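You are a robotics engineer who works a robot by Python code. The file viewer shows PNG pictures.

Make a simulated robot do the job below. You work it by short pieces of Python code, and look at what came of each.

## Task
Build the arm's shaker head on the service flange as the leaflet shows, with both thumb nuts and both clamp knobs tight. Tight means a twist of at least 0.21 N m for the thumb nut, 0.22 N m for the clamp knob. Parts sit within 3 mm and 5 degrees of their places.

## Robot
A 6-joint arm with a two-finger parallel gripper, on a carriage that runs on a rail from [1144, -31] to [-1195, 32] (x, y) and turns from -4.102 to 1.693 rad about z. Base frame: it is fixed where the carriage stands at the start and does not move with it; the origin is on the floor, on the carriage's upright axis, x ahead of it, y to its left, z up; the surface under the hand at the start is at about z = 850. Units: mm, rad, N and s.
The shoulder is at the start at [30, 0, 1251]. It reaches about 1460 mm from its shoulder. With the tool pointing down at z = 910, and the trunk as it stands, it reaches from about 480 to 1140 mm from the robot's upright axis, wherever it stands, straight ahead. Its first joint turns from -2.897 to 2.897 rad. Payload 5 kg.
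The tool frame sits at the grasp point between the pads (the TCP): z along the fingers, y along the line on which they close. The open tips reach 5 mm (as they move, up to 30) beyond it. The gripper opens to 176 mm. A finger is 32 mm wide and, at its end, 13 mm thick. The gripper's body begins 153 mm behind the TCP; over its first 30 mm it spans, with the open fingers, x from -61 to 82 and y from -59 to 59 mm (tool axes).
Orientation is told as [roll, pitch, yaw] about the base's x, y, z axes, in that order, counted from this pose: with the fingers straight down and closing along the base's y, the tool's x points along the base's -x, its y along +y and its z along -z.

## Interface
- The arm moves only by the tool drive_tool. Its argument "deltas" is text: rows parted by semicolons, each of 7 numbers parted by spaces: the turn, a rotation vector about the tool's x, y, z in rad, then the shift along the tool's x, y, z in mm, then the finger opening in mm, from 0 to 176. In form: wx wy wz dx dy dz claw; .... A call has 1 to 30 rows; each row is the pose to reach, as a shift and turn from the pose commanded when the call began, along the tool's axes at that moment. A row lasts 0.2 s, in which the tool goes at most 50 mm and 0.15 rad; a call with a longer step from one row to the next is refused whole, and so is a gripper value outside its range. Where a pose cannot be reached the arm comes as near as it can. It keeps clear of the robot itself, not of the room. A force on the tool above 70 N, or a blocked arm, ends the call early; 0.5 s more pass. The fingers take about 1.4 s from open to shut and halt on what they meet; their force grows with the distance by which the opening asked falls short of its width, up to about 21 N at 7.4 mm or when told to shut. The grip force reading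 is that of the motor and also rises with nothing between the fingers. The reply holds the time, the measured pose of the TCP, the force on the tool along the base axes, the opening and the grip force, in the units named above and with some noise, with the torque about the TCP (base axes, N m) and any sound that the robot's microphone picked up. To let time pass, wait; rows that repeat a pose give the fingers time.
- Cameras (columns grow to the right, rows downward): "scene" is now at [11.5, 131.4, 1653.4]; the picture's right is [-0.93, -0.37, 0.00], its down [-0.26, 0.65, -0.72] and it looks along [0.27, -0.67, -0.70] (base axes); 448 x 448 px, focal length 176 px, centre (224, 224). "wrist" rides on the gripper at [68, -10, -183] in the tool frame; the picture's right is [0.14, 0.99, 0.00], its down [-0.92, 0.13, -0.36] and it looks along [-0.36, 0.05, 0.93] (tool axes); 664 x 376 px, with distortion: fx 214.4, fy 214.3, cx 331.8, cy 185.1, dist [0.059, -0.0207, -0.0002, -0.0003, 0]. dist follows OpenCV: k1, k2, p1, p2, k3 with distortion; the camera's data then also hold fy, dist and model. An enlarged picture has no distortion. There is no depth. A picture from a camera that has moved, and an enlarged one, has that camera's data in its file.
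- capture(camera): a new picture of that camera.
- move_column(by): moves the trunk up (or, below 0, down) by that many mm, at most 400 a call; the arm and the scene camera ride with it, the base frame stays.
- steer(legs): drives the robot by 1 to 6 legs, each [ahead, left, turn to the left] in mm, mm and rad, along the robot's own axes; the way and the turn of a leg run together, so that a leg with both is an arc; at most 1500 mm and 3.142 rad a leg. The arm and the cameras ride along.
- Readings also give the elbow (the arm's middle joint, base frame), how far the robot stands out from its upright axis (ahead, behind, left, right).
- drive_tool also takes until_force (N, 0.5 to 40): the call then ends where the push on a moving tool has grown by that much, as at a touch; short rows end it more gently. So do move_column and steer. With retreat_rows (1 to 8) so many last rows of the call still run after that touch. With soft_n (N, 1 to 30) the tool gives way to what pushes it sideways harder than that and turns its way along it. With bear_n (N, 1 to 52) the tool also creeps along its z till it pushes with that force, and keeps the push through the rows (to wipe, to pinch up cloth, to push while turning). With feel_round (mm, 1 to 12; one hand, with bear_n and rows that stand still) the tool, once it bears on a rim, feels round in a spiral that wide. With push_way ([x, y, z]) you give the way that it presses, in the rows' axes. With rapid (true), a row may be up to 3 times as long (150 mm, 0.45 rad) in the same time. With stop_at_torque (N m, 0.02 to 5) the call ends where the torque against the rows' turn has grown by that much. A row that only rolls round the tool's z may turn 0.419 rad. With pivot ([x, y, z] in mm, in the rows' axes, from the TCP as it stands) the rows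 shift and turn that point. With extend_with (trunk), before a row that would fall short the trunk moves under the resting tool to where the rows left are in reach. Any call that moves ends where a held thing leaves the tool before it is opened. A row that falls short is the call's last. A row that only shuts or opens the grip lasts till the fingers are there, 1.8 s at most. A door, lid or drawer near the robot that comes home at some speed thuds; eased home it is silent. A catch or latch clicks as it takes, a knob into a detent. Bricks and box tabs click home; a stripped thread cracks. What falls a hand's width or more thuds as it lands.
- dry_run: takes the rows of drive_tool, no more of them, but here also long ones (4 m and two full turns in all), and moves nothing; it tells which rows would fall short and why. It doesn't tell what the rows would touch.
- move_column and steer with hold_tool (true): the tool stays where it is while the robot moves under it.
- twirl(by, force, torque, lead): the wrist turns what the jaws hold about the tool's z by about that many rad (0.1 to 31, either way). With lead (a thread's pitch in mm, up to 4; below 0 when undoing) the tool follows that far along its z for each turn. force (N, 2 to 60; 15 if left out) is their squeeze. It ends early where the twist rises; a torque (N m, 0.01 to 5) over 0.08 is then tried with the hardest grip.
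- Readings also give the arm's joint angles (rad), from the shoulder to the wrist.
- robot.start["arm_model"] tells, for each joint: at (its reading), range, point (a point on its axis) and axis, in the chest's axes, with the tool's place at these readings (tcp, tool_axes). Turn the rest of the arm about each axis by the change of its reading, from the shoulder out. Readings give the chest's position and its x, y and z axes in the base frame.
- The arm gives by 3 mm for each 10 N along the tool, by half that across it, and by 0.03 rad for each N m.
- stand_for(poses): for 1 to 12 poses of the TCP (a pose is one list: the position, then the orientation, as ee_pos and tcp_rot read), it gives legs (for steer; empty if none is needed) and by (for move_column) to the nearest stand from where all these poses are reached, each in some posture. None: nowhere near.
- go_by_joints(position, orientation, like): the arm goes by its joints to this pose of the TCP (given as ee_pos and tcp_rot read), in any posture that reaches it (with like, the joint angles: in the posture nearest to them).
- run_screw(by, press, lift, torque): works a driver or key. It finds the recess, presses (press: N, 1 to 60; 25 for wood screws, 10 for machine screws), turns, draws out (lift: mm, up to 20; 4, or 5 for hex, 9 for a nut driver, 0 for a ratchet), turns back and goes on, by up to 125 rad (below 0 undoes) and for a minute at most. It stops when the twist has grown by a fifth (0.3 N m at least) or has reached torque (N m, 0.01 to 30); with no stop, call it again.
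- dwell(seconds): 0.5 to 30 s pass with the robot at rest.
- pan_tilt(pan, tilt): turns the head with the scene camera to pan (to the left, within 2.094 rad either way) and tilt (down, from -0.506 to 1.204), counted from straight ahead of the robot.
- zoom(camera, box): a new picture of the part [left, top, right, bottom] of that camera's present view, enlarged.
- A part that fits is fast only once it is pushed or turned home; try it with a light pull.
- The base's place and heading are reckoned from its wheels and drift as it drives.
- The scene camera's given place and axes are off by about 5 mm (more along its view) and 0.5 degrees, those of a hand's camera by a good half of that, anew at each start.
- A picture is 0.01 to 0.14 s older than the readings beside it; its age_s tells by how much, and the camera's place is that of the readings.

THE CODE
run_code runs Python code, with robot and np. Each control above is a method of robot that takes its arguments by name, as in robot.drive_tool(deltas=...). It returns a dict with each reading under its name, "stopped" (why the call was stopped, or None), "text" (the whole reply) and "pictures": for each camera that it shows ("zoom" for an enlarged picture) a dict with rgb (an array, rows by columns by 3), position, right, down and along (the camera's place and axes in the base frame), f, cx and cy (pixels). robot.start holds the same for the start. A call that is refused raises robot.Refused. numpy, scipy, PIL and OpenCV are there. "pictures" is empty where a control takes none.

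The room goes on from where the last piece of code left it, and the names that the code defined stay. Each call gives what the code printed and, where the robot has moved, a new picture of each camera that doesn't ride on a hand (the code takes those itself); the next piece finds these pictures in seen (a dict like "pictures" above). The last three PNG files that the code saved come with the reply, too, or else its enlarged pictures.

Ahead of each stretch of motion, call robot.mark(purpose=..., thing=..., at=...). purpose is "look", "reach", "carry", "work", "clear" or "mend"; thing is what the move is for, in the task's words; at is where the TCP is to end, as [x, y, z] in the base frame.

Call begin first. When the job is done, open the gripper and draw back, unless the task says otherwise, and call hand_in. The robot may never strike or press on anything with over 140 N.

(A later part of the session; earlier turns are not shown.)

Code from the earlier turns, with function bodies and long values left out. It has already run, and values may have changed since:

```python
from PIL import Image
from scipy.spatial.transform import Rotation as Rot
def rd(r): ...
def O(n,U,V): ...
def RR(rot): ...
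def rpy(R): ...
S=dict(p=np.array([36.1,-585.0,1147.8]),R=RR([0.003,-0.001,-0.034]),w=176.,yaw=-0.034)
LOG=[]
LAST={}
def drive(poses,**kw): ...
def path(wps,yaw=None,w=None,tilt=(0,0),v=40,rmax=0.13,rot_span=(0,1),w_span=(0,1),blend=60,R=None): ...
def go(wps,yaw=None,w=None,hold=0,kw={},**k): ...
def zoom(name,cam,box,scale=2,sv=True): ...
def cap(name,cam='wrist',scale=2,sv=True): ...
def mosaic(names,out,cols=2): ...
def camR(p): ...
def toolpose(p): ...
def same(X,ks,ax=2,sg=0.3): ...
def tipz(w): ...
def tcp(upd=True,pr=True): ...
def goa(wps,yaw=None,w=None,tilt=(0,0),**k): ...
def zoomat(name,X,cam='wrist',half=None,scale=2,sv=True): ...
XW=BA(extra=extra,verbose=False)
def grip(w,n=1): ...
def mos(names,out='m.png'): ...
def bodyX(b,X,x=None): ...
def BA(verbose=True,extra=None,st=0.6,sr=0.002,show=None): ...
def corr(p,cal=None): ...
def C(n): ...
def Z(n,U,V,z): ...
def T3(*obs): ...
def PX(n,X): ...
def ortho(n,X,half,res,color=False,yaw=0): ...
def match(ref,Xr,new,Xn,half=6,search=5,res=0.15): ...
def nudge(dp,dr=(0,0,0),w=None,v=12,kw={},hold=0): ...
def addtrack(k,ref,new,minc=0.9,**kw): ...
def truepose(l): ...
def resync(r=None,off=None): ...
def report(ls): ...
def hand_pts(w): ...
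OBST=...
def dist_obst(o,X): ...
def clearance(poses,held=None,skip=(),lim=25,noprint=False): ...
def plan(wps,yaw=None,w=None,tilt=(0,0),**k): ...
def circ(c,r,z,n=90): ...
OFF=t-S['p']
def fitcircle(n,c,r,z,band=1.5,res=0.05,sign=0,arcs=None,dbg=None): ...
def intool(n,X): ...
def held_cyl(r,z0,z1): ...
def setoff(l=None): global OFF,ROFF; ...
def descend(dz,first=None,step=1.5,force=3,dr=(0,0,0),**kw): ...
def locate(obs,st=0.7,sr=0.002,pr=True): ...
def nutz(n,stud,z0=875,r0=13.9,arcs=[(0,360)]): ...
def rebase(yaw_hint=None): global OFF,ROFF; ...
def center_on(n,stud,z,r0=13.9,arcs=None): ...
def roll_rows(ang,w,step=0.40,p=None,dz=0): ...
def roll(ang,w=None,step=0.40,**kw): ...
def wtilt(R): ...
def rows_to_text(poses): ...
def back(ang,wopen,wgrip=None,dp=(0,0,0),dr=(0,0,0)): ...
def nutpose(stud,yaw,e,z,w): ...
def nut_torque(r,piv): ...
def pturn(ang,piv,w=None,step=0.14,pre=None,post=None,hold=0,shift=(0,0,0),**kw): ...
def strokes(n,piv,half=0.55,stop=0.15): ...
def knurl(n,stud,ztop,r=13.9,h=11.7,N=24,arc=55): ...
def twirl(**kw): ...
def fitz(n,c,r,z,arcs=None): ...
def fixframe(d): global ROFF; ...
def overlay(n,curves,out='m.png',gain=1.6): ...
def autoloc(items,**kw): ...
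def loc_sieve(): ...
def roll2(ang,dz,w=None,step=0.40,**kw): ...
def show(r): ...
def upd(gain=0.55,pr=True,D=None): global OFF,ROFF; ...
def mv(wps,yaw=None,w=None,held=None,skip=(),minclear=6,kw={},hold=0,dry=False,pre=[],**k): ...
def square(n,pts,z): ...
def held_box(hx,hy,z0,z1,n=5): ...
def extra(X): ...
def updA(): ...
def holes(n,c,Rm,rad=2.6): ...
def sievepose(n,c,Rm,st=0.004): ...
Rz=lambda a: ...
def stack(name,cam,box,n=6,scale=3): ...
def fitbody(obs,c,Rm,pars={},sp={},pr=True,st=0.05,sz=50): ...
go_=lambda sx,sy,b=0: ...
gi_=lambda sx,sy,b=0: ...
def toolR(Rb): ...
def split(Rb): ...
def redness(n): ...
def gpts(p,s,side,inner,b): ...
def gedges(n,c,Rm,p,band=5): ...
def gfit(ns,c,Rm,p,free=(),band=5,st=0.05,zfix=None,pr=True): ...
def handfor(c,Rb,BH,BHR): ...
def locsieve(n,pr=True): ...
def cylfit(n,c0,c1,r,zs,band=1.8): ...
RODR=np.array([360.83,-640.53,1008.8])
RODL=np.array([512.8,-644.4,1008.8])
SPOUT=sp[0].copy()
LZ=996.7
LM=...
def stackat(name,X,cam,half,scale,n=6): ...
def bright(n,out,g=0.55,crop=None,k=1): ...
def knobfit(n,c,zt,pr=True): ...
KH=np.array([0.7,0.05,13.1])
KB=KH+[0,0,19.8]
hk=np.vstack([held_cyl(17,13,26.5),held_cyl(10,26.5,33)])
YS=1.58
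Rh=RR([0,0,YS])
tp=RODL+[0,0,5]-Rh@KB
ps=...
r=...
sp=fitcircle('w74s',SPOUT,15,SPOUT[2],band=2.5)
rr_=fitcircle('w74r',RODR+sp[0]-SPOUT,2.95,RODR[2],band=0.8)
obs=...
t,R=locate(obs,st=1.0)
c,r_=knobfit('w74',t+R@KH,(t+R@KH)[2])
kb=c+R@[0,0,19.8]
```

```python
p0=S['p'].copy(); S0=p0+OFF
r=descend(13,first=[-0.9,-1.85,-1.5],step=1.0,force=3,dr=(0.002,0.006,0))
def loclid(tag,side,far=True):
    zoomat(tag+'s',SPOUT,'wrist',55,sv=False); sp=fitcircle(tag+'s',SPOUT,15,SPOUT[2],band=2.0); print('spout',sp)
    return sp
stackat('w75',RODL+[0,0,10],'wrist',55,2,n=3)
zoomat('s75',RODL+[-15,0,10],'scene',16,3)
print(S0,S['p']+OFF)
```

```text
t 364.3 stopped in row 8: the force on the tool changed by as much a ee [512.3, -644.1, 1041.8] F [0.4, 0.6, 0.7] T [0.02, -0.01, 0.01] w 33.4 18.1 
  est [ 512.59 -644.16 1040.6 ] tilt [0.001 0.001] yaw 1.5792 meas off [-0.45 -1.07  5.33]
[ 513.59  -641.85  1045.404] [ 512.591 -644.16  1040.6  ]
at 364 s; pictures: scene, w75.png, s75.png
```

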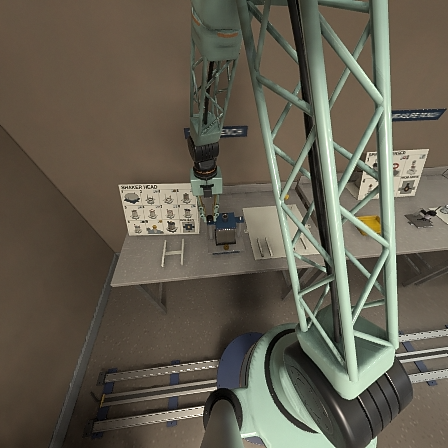

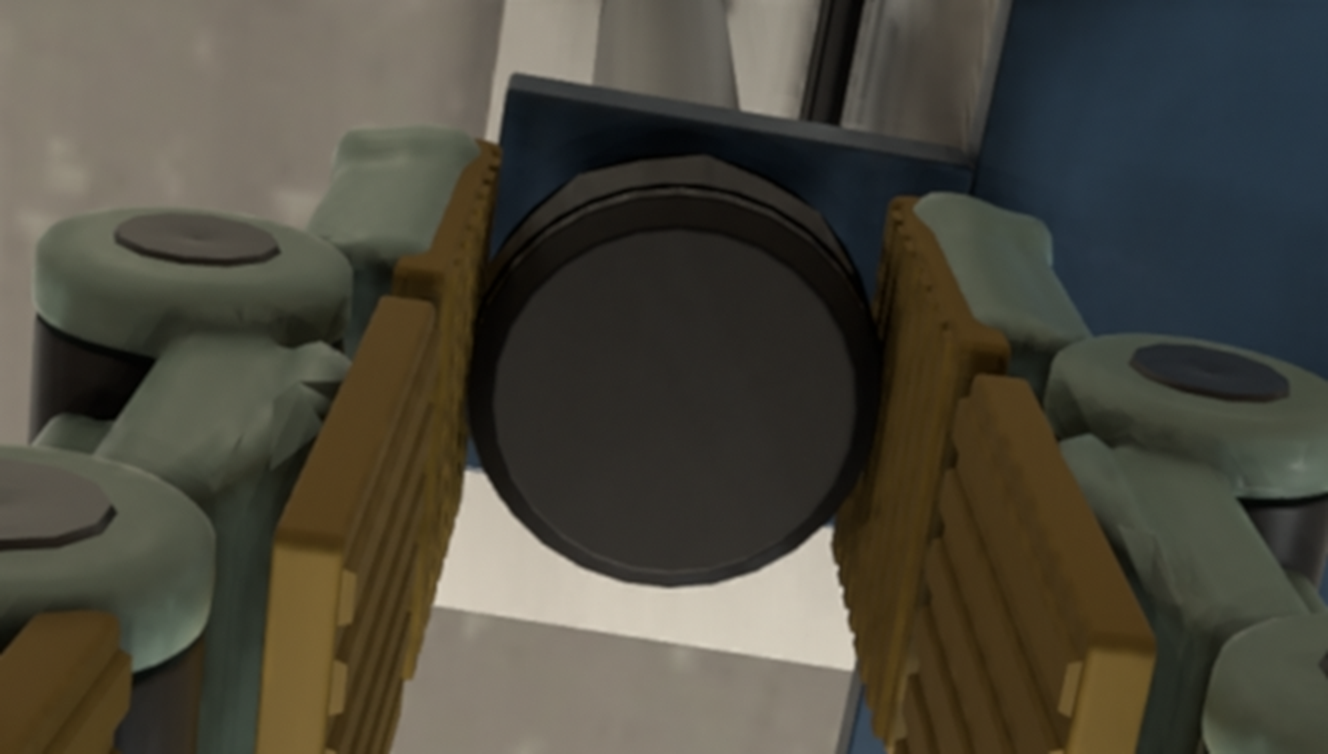

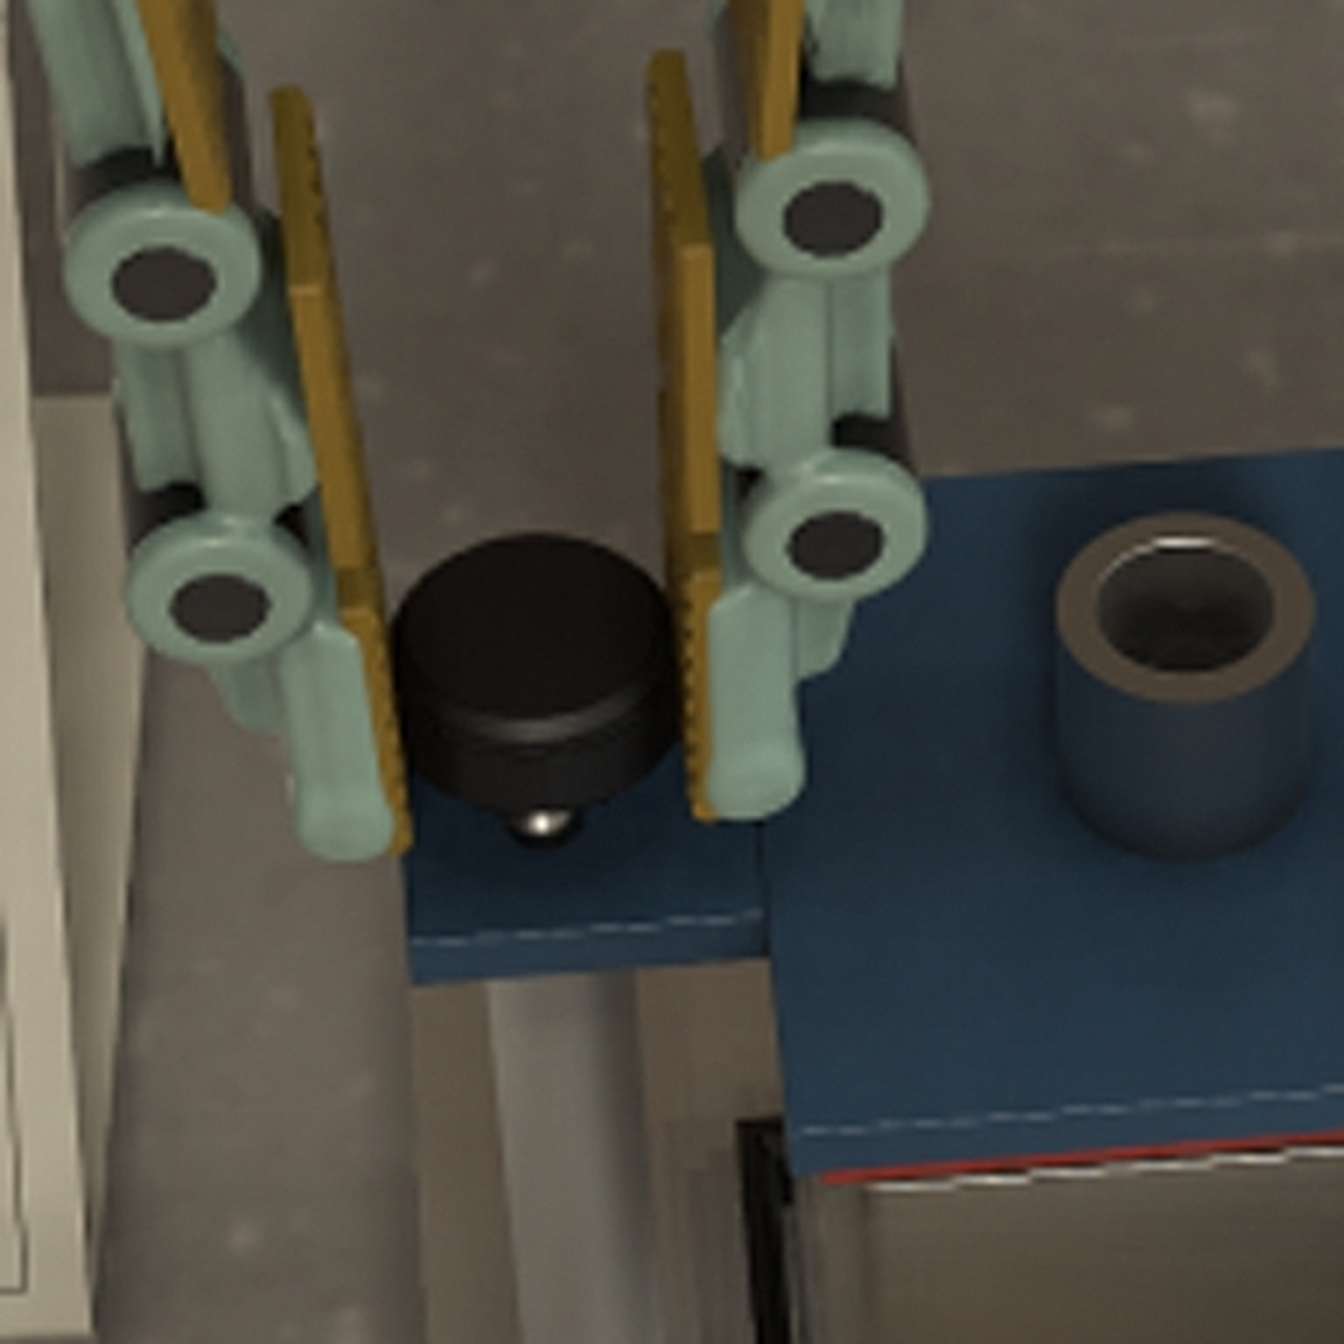

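```python
def handloc(tag,pts,other=None):
    zoomat(tag+'s',SPOUT,'wrist',55,sv=False); sp=fitcircle(tag+'s',SPOUT,15,SPOUT[2],band=2.5)
    obs=[(SPOUT,tag+'s',*PX(tag+'s',sp[0])[0])]+[(LM[k],tag,u,v) for k,u,v in pts]
    return locate(obs,st=1.0,sr=0.0015)
t,R=handloc('w75',[('eLF',508,86),('iLF',975,168)])
c,r_=knobfit('w75',t+R@KH,(t+R@KH)[2]); kb=c+R@[0,0,19.8]; print('hub',kb.round(2),'rod-hub',(RODL-kb).round(2),wtilt(R))
overlay('s75',[circ(c[:2],14.2,c[2],24),circ(c[:2],16.7,c[2]-13,24),circ(RODL[:2],4,LZ,12),circ(SPOUT[:2],15,SPOUT[2],24)],out='m2.png',gain=2.5)
Image.open('m2.png').crop((300,480,800,900)).resize((1250,1050),Image.BICUBIC).save('m2.png')
```

```text
located [ 511.2  -644.29 1040.05] [ 0.001 -0.001  1.581] moved [-1.39 -0.13 -0.55] res [-0.1 -0.8 -0.5  2.5  0.9 -1.7]
w75 disc [ 511.12 -644.92 1026.95] 14.28 0.038 120 tool [ 0.64  0.08 13.1 ] | outer [ 511.17 -645.1  1024.75] (16.49, 0.037, 43) [ 0.82  0.03 15.3 ]
hub [ 511.11 -644.9  1007.15] rod-hub [1.69 0.5  1.65] [0.001 0.   ]
at 364 s; pictures: m2.png
```

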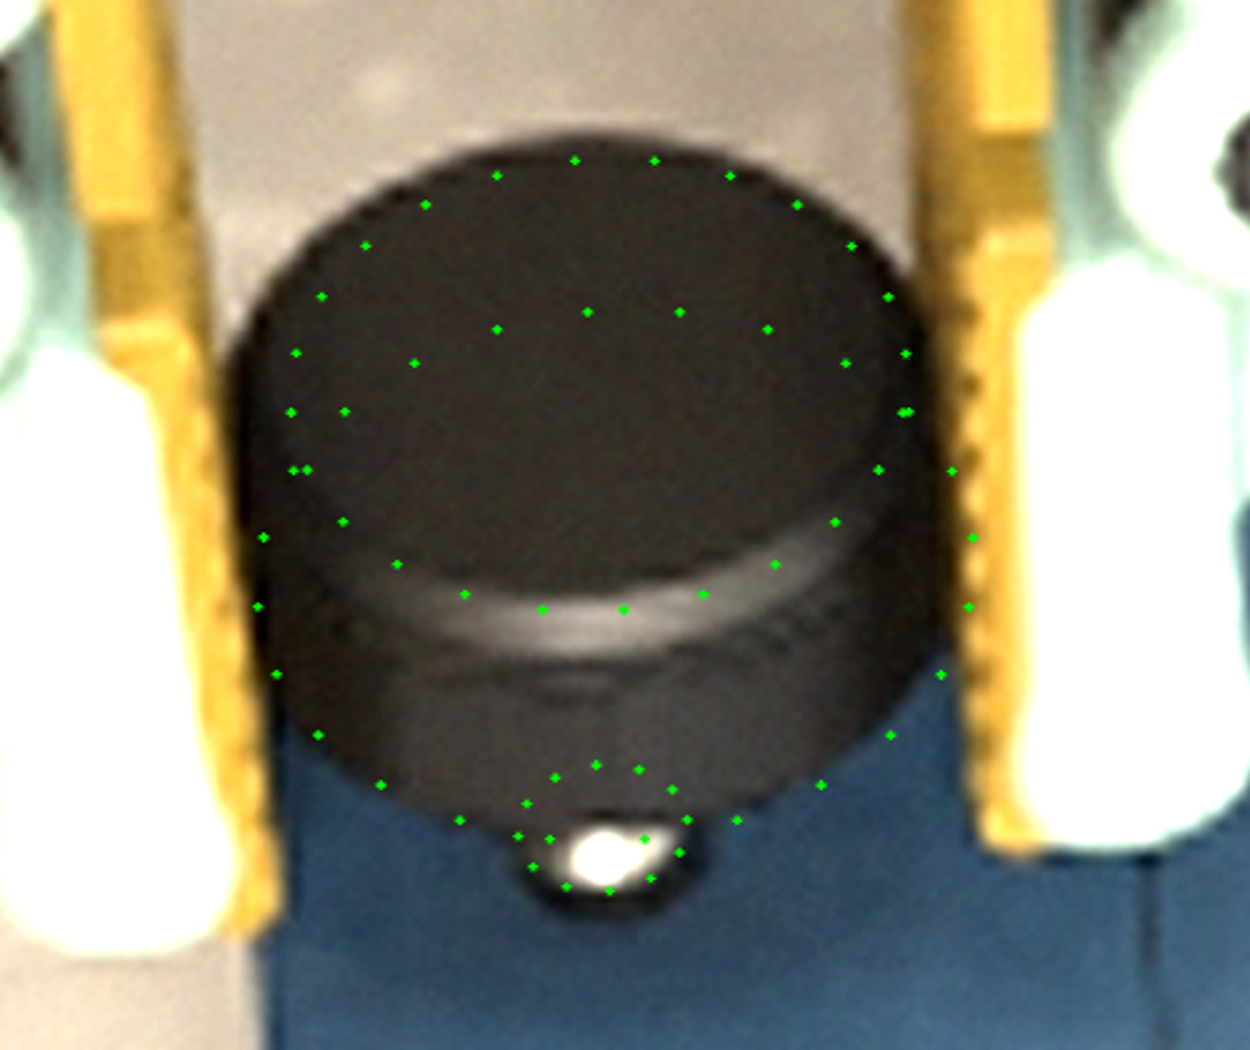

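```python
r=nudge([1.4,0.4,0.6],hold=1); upd(0.3)
stackat('w76',RODL+[0,0,10],'wrist',55,2,n=2)
zoomat('w76s',SPOUT,'wrist',55,sv=False); sp=fitcircle('w76s',SPOUT,15,SPOUT[2],band=2.5)
def mpts(ref,new,pts):
    out=[]
    for k,u,v in pts:
        Xr=Z(ref,u,v,LM[k][2]); off,cc=match(ref,Xr,new,LM[k],half=3.0,search=3,res=0.1); out.append((k,*PX(new,LM[k]+off)[0])); print(k,off.round(2),round(cc,3))
    return out
REFL=[('eLF',508,86),('iLF',975,168)]
t,R=handloc('w76',mpts('w75','w76',REFL))
c,r_=knobfit('w76',t+R@KH,(t+R@KH)[2]); kb=c+R@[0,0,19.8]; print('hub',kb.round(2),'rod-hub',(RODL-kb).round(2),wtilt(R))
```

```text
t 364.8  ee [513.1, -643.6, 1043.0] F [-0.4, -0.5, 0.8] T [-0.02, 0.01, 0.0] w 33.4 18.7 
  est [ 512.76 -644.15 1041.09] tilt [0.001 0.002] yaw 1.5792 meas off [-1.17 -1.36  6.14]
eLF [0.46 0.2  0.  ] 0.97
iLF [0.51 0.67 0.  ] 0.942
located [ 512.22 -644.47 1040.52] [ 0.002 -0.001  1.581] moved [-0.53 -0.33 -0.57] res [-0.4 -0.6 -0.9  2.4  1.5 -1.9]
w76 disc [ 512.12 -645.09 1027.42] 14.27 0.038 120 tool [ 0.63  0.09 13.1 ] | outer [ 512.15 -645.19 1025.22] (16.41, 0.042, 43) [ 0.73  0.05 15.3 ]
hub [ 512.07 -645.08 1007.62] rod-hub [0.73 0.68 1.18] [0.001 0.002]
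at 365 s; pictures: scene, w76.png
```

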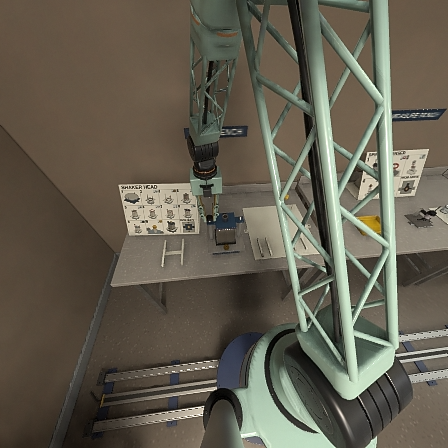

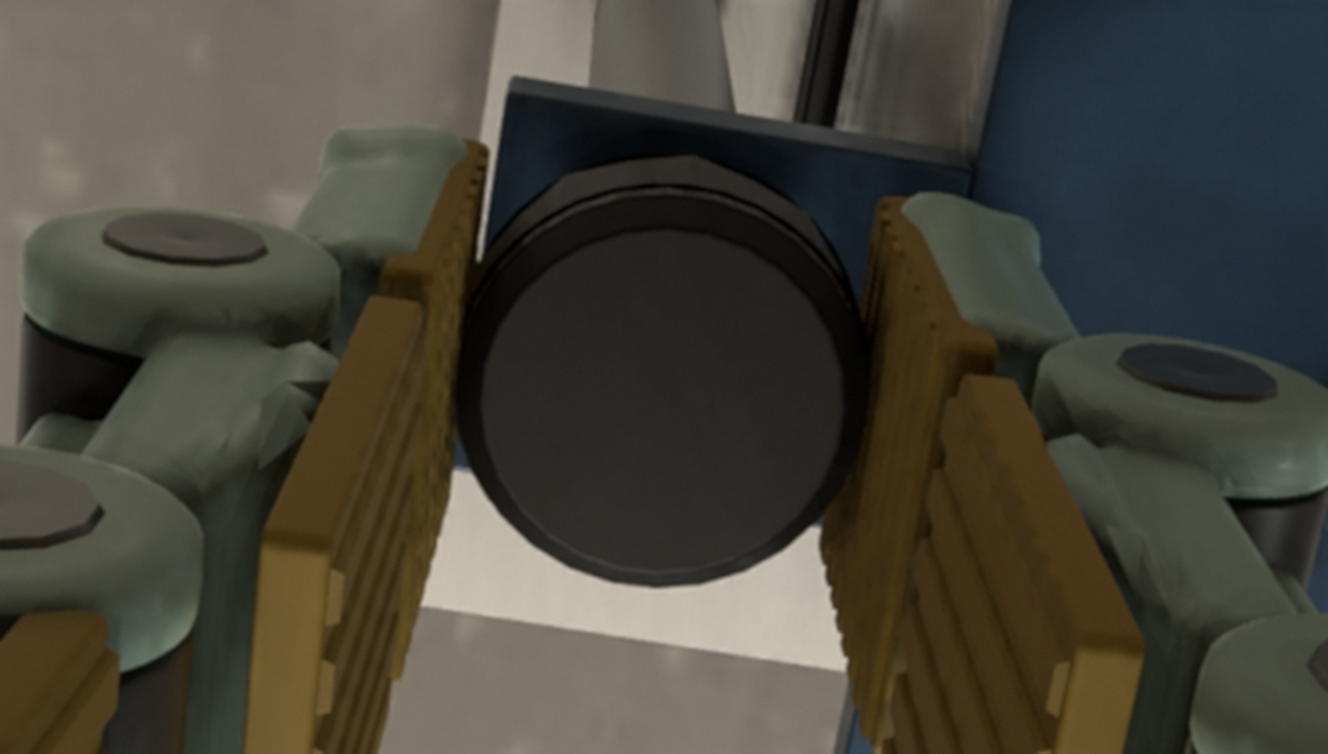

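```python
S0=S['p']+OFF
r=descend(10,first=[0.5,0.65,0],step=0.9,force=6)
stackat('w77',RODL+[0,0,10],'wrist',55,2,n=2)
t,R=handloc('w77',mpts('w75','w77',REFL))
c,r_=knobfit('w77',t+R@KH,(t+R@KH)[2]); kb=c+R@[0,0,19.8]; print('hub',kb.round(2),'rod-hub',(RODL-kb).round(2),wtilt(R))
zoomat('s77',RODL+[-15,0,10],'scene',16,3)
```

```text
t 367.2 stopped in row 10: the force on the tool changed by as much  ee [511.6, -643.9, 1034.9] F [-0.2, -0.5, -0.5] T [-0.01, -0.02, -0.02] w 33.4 17.8 
  est [ 512.88 -643.94 1034.  ] tilt [0.001 0.004] yaw 1.5784 meas off [-1.69 -1.39  4.52]
eLF [ 0.79 -0.89  0.  ] 0.961
iLF [ 0.79 -0.52  0.  ] 0.907
located [ 512.04 -643.21 1033.76] [ 0.004 -0.001  1.58 ] moved [-0.83  0.73 -0.23] res [-0.1 -0.6 -0.4  2.1  0.7 -1.4]
w77 disc [ 511.95 -643.92 1020.66] 14.26 0.029 120 tool [ 0.72  0.06 13.1 ] | outer [ 511.96 -644.05 1018.46] (16.43, 0.036, 42) [ 0.85  0.04 15.3 ]
hub [ 511.88 -643.9  1000.86] rod-hub [ 0.92 -0.5   7.94] [0.001 0.003]
at 367 s; pictures: scene, w77.png, s77.png
```

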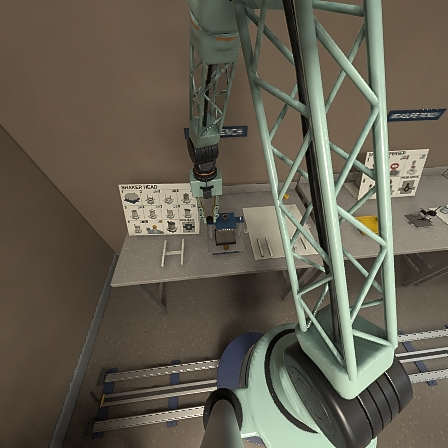

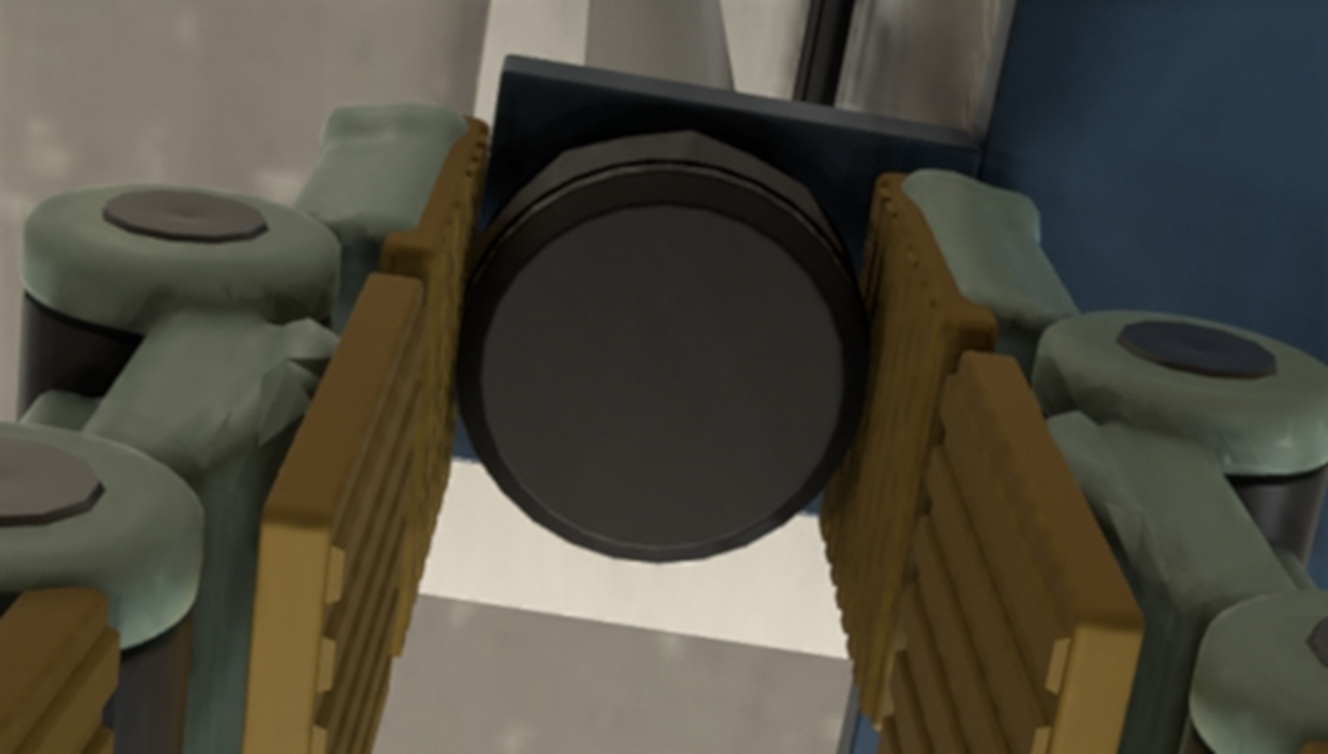

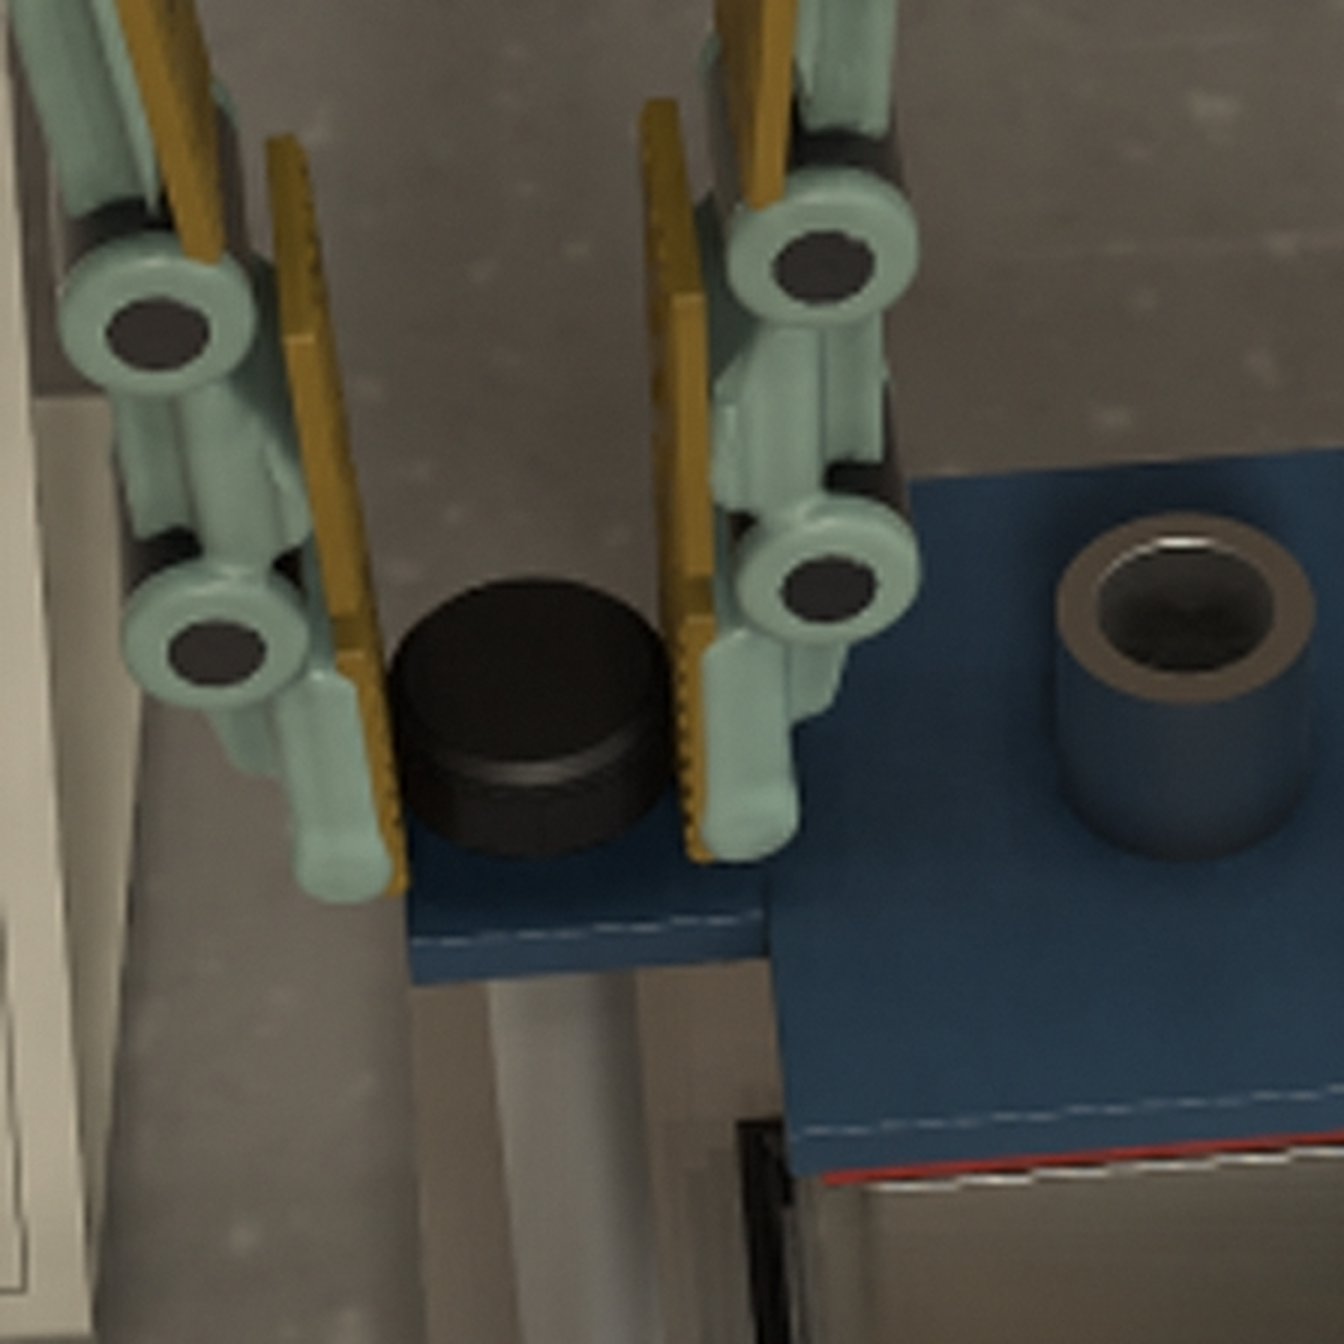

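```python
def jroll(j): return j[6]+j[4]*np.cos(j[5])+j[0]
def proll(ang,dz,piv,w=None,step=0.40,sh=(0,0),**kw):
    w=S['w'] if w is None else w; piv=np.array([piv[0],piv[1],0.]); shift=np.array([sh[0],sh[1],dz],float); s=S['R'].T@shift
    n=int(np.ceil(abs(ang-0.12)/step)); txt=['0 0 %.5f %.3f %.3f %.3f %.2f'%(a,*s,w) for a in np.linspace(0.12,ang,n+1)]
    j0=LAST['joint angles']; r=robot.drive_tool(deltas='; '.join(txt),pivot=[float(x) for x in piv],**kw); done=jroll(r['joint angles'])-jroll(j0)
    a=done if r['stopped'] else ang
    c=S['p']+S['R']@piv+shift; S['R']=S['R']@Rot.from_rotvec([0,0,a]).as_matrix(); S['p']=c-S['R']@piv; S['yaw']-=a; S['w']=w
    LAST.clear(); LAST.update(r); LOG.append(dict(p=S['p'].copy(),R=S['R'].copy(),ee=np.array(r['ee_pos']),rot=np.array(r['tcp_rot']),stopped=r['stopped'],kw=kw))
    show(r); print('   turned',round(done,3),'yaw',round(S['yaw'],3),'j7',r['joint angles'][6]); return r
robot.mark(purpose='work',thing='clamp knob',at=[512.6,-644.2,1029])
try:
    r=proll(5.7,-1.3,[0.72,0.06],sh=(0.3,-0.2),stop_at_torque=0.12)
except robot.Refused as e:
    print('refused',e)
else:
    upd(0.4)
    stackat('w78',RODL+[0,0,10],'wrist',55,2,n=2)
    zoomat('s78',RODL+[-15,0,10],'scene',16,3)
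```

```text
t 371.4  ee [512.6, -643.7, 1033.0] F [-3.3, 4.1, 0.0] T [0.13, 0.01, 0.01] w 32.8 17.3 
   turned 5.694 yaw -4.119 j7 2.868
  est [ 512.21 -643.71 1032.64] tilt [0.004 0.006] yaw -4.1168 meas off [-2.08 -1.01  4.73]
at 371 s; pictures: scene, w78.png, s78.png
```

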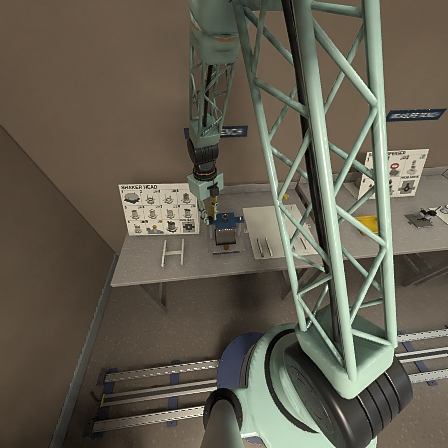

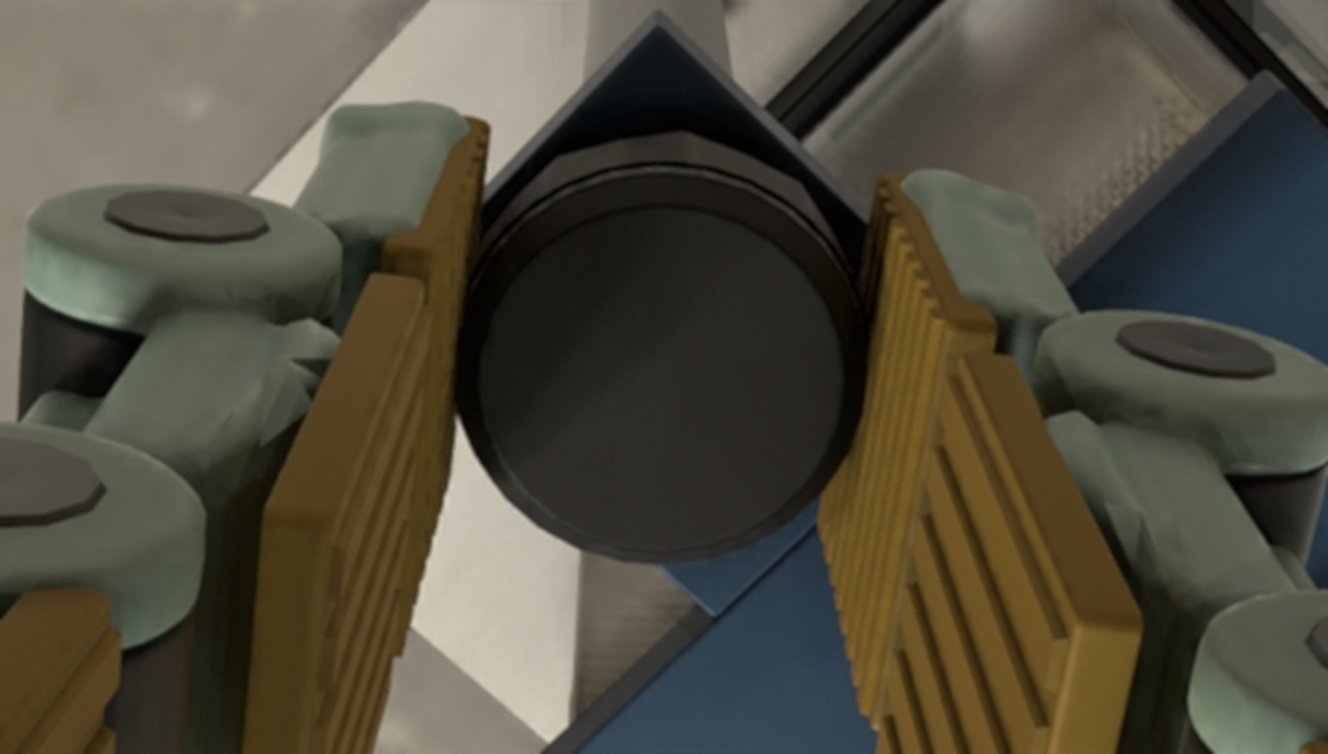

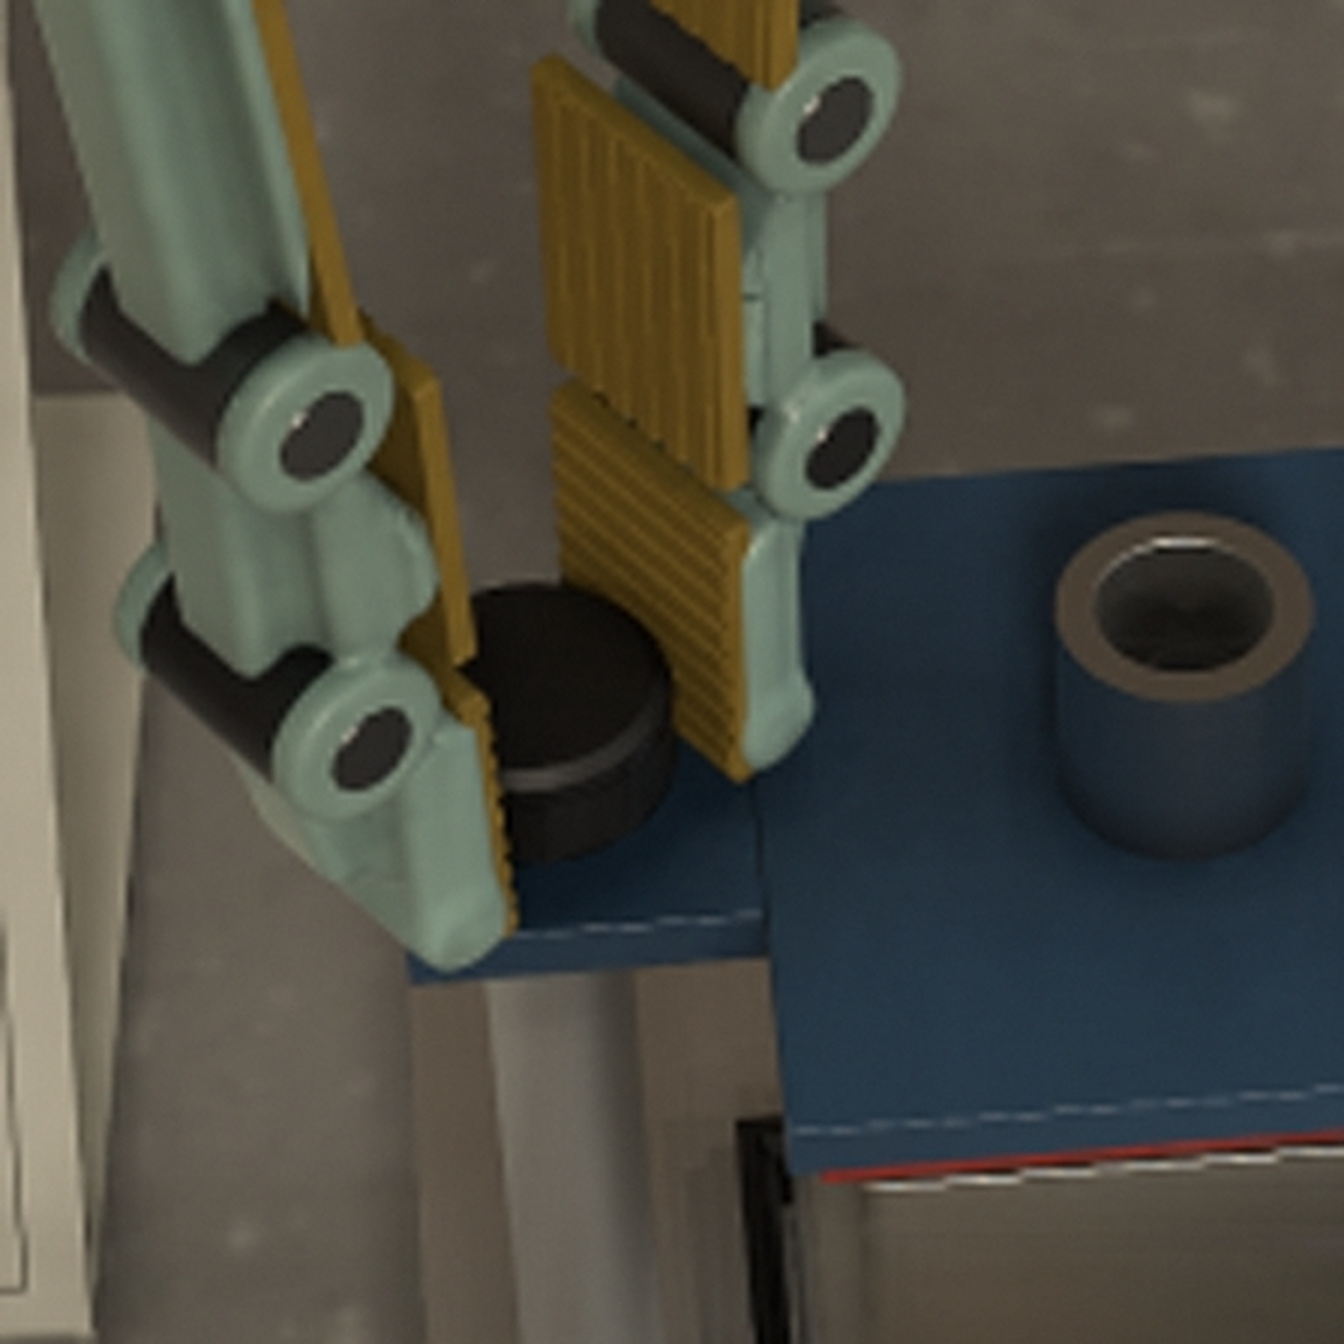

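```python
print([j['range'] for j in robot.start['arm_model']['joints']] if isinstance(robot.start['arm_model'],dict) and 'joints' in robot.start['arm_model'] else robot.start['arm_model'])
KZ=13.1
def kmeas(tag,sv=False):
    upd(0.3,pr=False); t,R=truepose(len(LOG)-1)
    z=zoomat(tag,t+R@[0,0,KZ],'wrist',55,sv=sv); c=t+R@[0,0,KZ]
    c,r_=knobfit(tag,c,c[2],pr=False); c,r_=knobfit(tag,c,c[2],pr=False); e=intool(tag,c); print('   knob in tool',e.round(2),'r',round(r_,2)); return e,R@[e[0],e[1],0]
r=back(5.7,42,dp=np.array([-0.5,0.6,0])+S['R']@[0.7,0,0])
e,ew=kmeas('w79',True)
```

```text
{'at': [2.04169, 0.44855, 0.0, 2.008, -0.00017, 0.68487, -2.04169], 'range': [[-2.86234, 2.86234], [-1.46608, 2.05949], [0.0, 0.0], [0.03491, 2.56563], [-2.86234, 2.86234], [-2.00713, 2.00713], [-3.00197, 3.00197]], 'point': [[30.0, 0.0, -178.0], [30.0, 0.0, 0.0], [-8.3, -75.3, 175.6], [-116.2, -287.2, 565.8], [-175.2, -403.1, 477.7], [-267.0, -583.5, 230.0], [-267.0, -583.5, 160.0]], 'axis': [[0.0, 0.0, -1.0], [0.8912, -0.4536, 0.0], [0.0, 0.0, 0.0], [0.8912, -0.4536, 0.0], [-0.287, -0.5638, -0.7744], [0.8912, -0.4536, -0.0001], [-0.0001, 0.0, -1.0]], 'slides': [False, False, False, False, False, False, False], 'tcp': [-267.0, -583.5, -103.0], 'tool_axes': [[-1.0, -0.0001, 0.0001], [-0.0001, 1.0, 0.0], [-0.0001, 0.0, -1.0]]}
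t 376.6  ee [514.8, -645.2, 1035.1] F [-1.6, 0.0, 0.0] T [0.03, -0.02, 0.0] w 42.0 0.0 
   knob in tool [ 0.51  1.43 13.11] r 14.18
at 377 s; pictures: scene, w79.png
```

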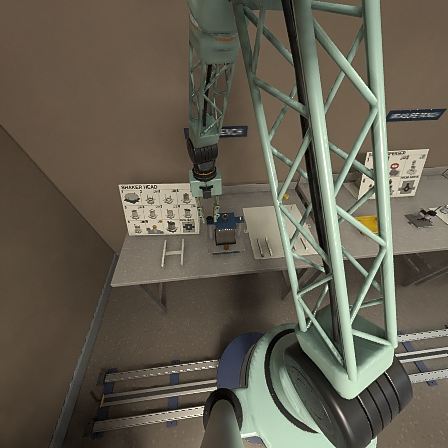

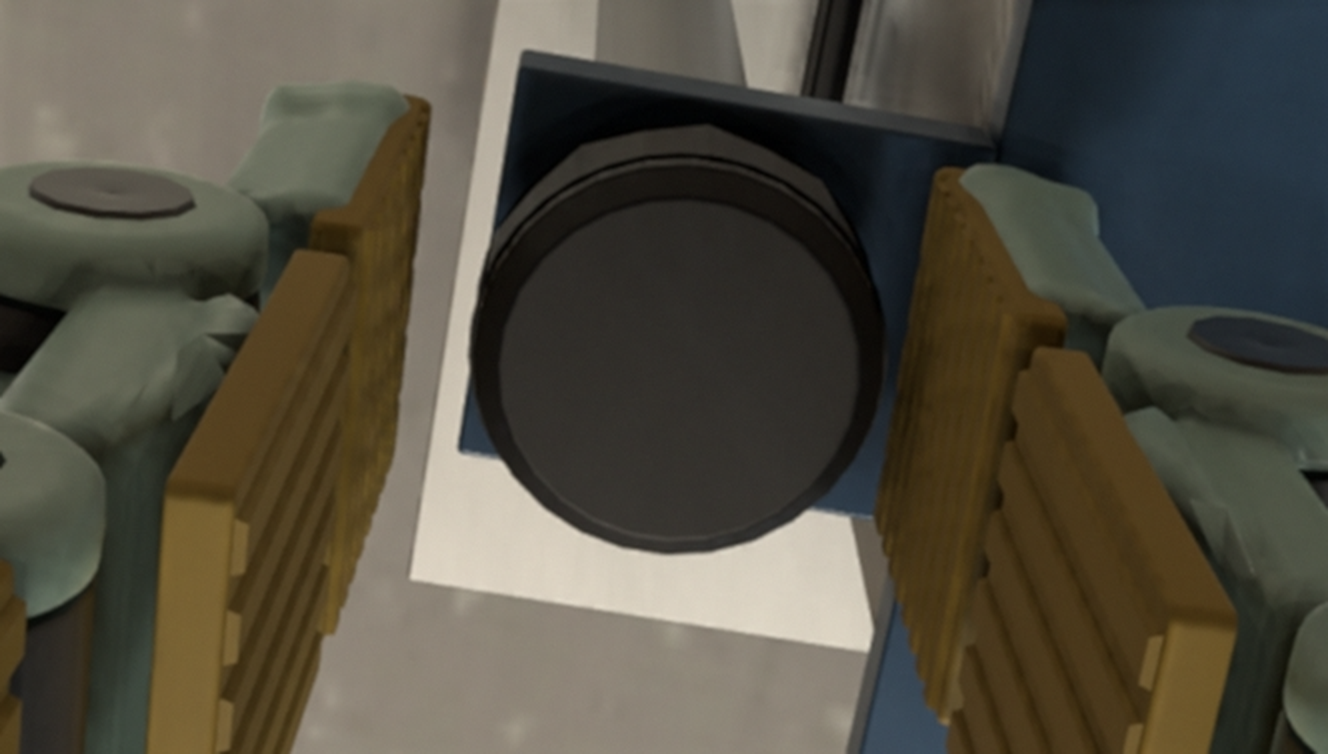

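```python
STK=11*np.pi/6
def kstroke(ew,dz=-0.6,wg=26,tq=0.12):
    p=S['p']+np.r_[ew[:2]*0.85,0]
    drive([(p,S['R'],S['w']),(p,S['R'],wg)])
    return proll(STK,dz,[0,0],stop_at_torque=tq)
for i in range(2):
    r=kstroke(ew,dz=-1.0)
    if r['stopped']: break
    r=back(STK,42)
    e,ew=kmeas('w8%d_'%i,True)
zoomat('s80',RODL+[-15,0,10],'scene',16,3)
```

```text
t 377.5  ee [513.7, -645.1, 1035.1] F [-0.9, 3.6, 0.2] T [0.07, -0.07, -0.03] w 33.2 15.7 
t 381.8  ee [511.5, -644.1, 1033.0] F [2.9, 0.1, 0.4] T [-0.05, 0.04, 0.02] w 33.0 16.8 
   turned 5.764 yaw -4.179 j7 2.911
t 386.4  ee [511.7, -644.3, 1033.3] F [-0.3, 0.3, 1.1] T [-0.04, -0.03, -0.01] w 42.0 0.0 
   knob in tool [-0.17 -0.22 13.1 ] r 14.19
t 387.4  ee [511.8, -644.3, 1033.3] F [-0.2, 0.5, -0.5] T [0.0, 0.03, 0.01] w 33.0 16.7 
t 391.7  ee [512.5, -644.5, 1033.4] F [0.3, -0.4, -0.4] T [0.01, -0.01, -0.02] w 33.0 16.1 
   turned 5.762 yaw -4.179 j7 2.925
t 396.3  ee [512.2, -645.3, 1032.3] F [0.7, 1.1, -0.1] T [0.08, -0.02, -0.01] w 42.2 0.1 
   knob in tool [ 0.25 -0.4  13.1 ] r 14.14
at 396 s; pictures: scene, w80_.png, w81_.png, s80.png
```

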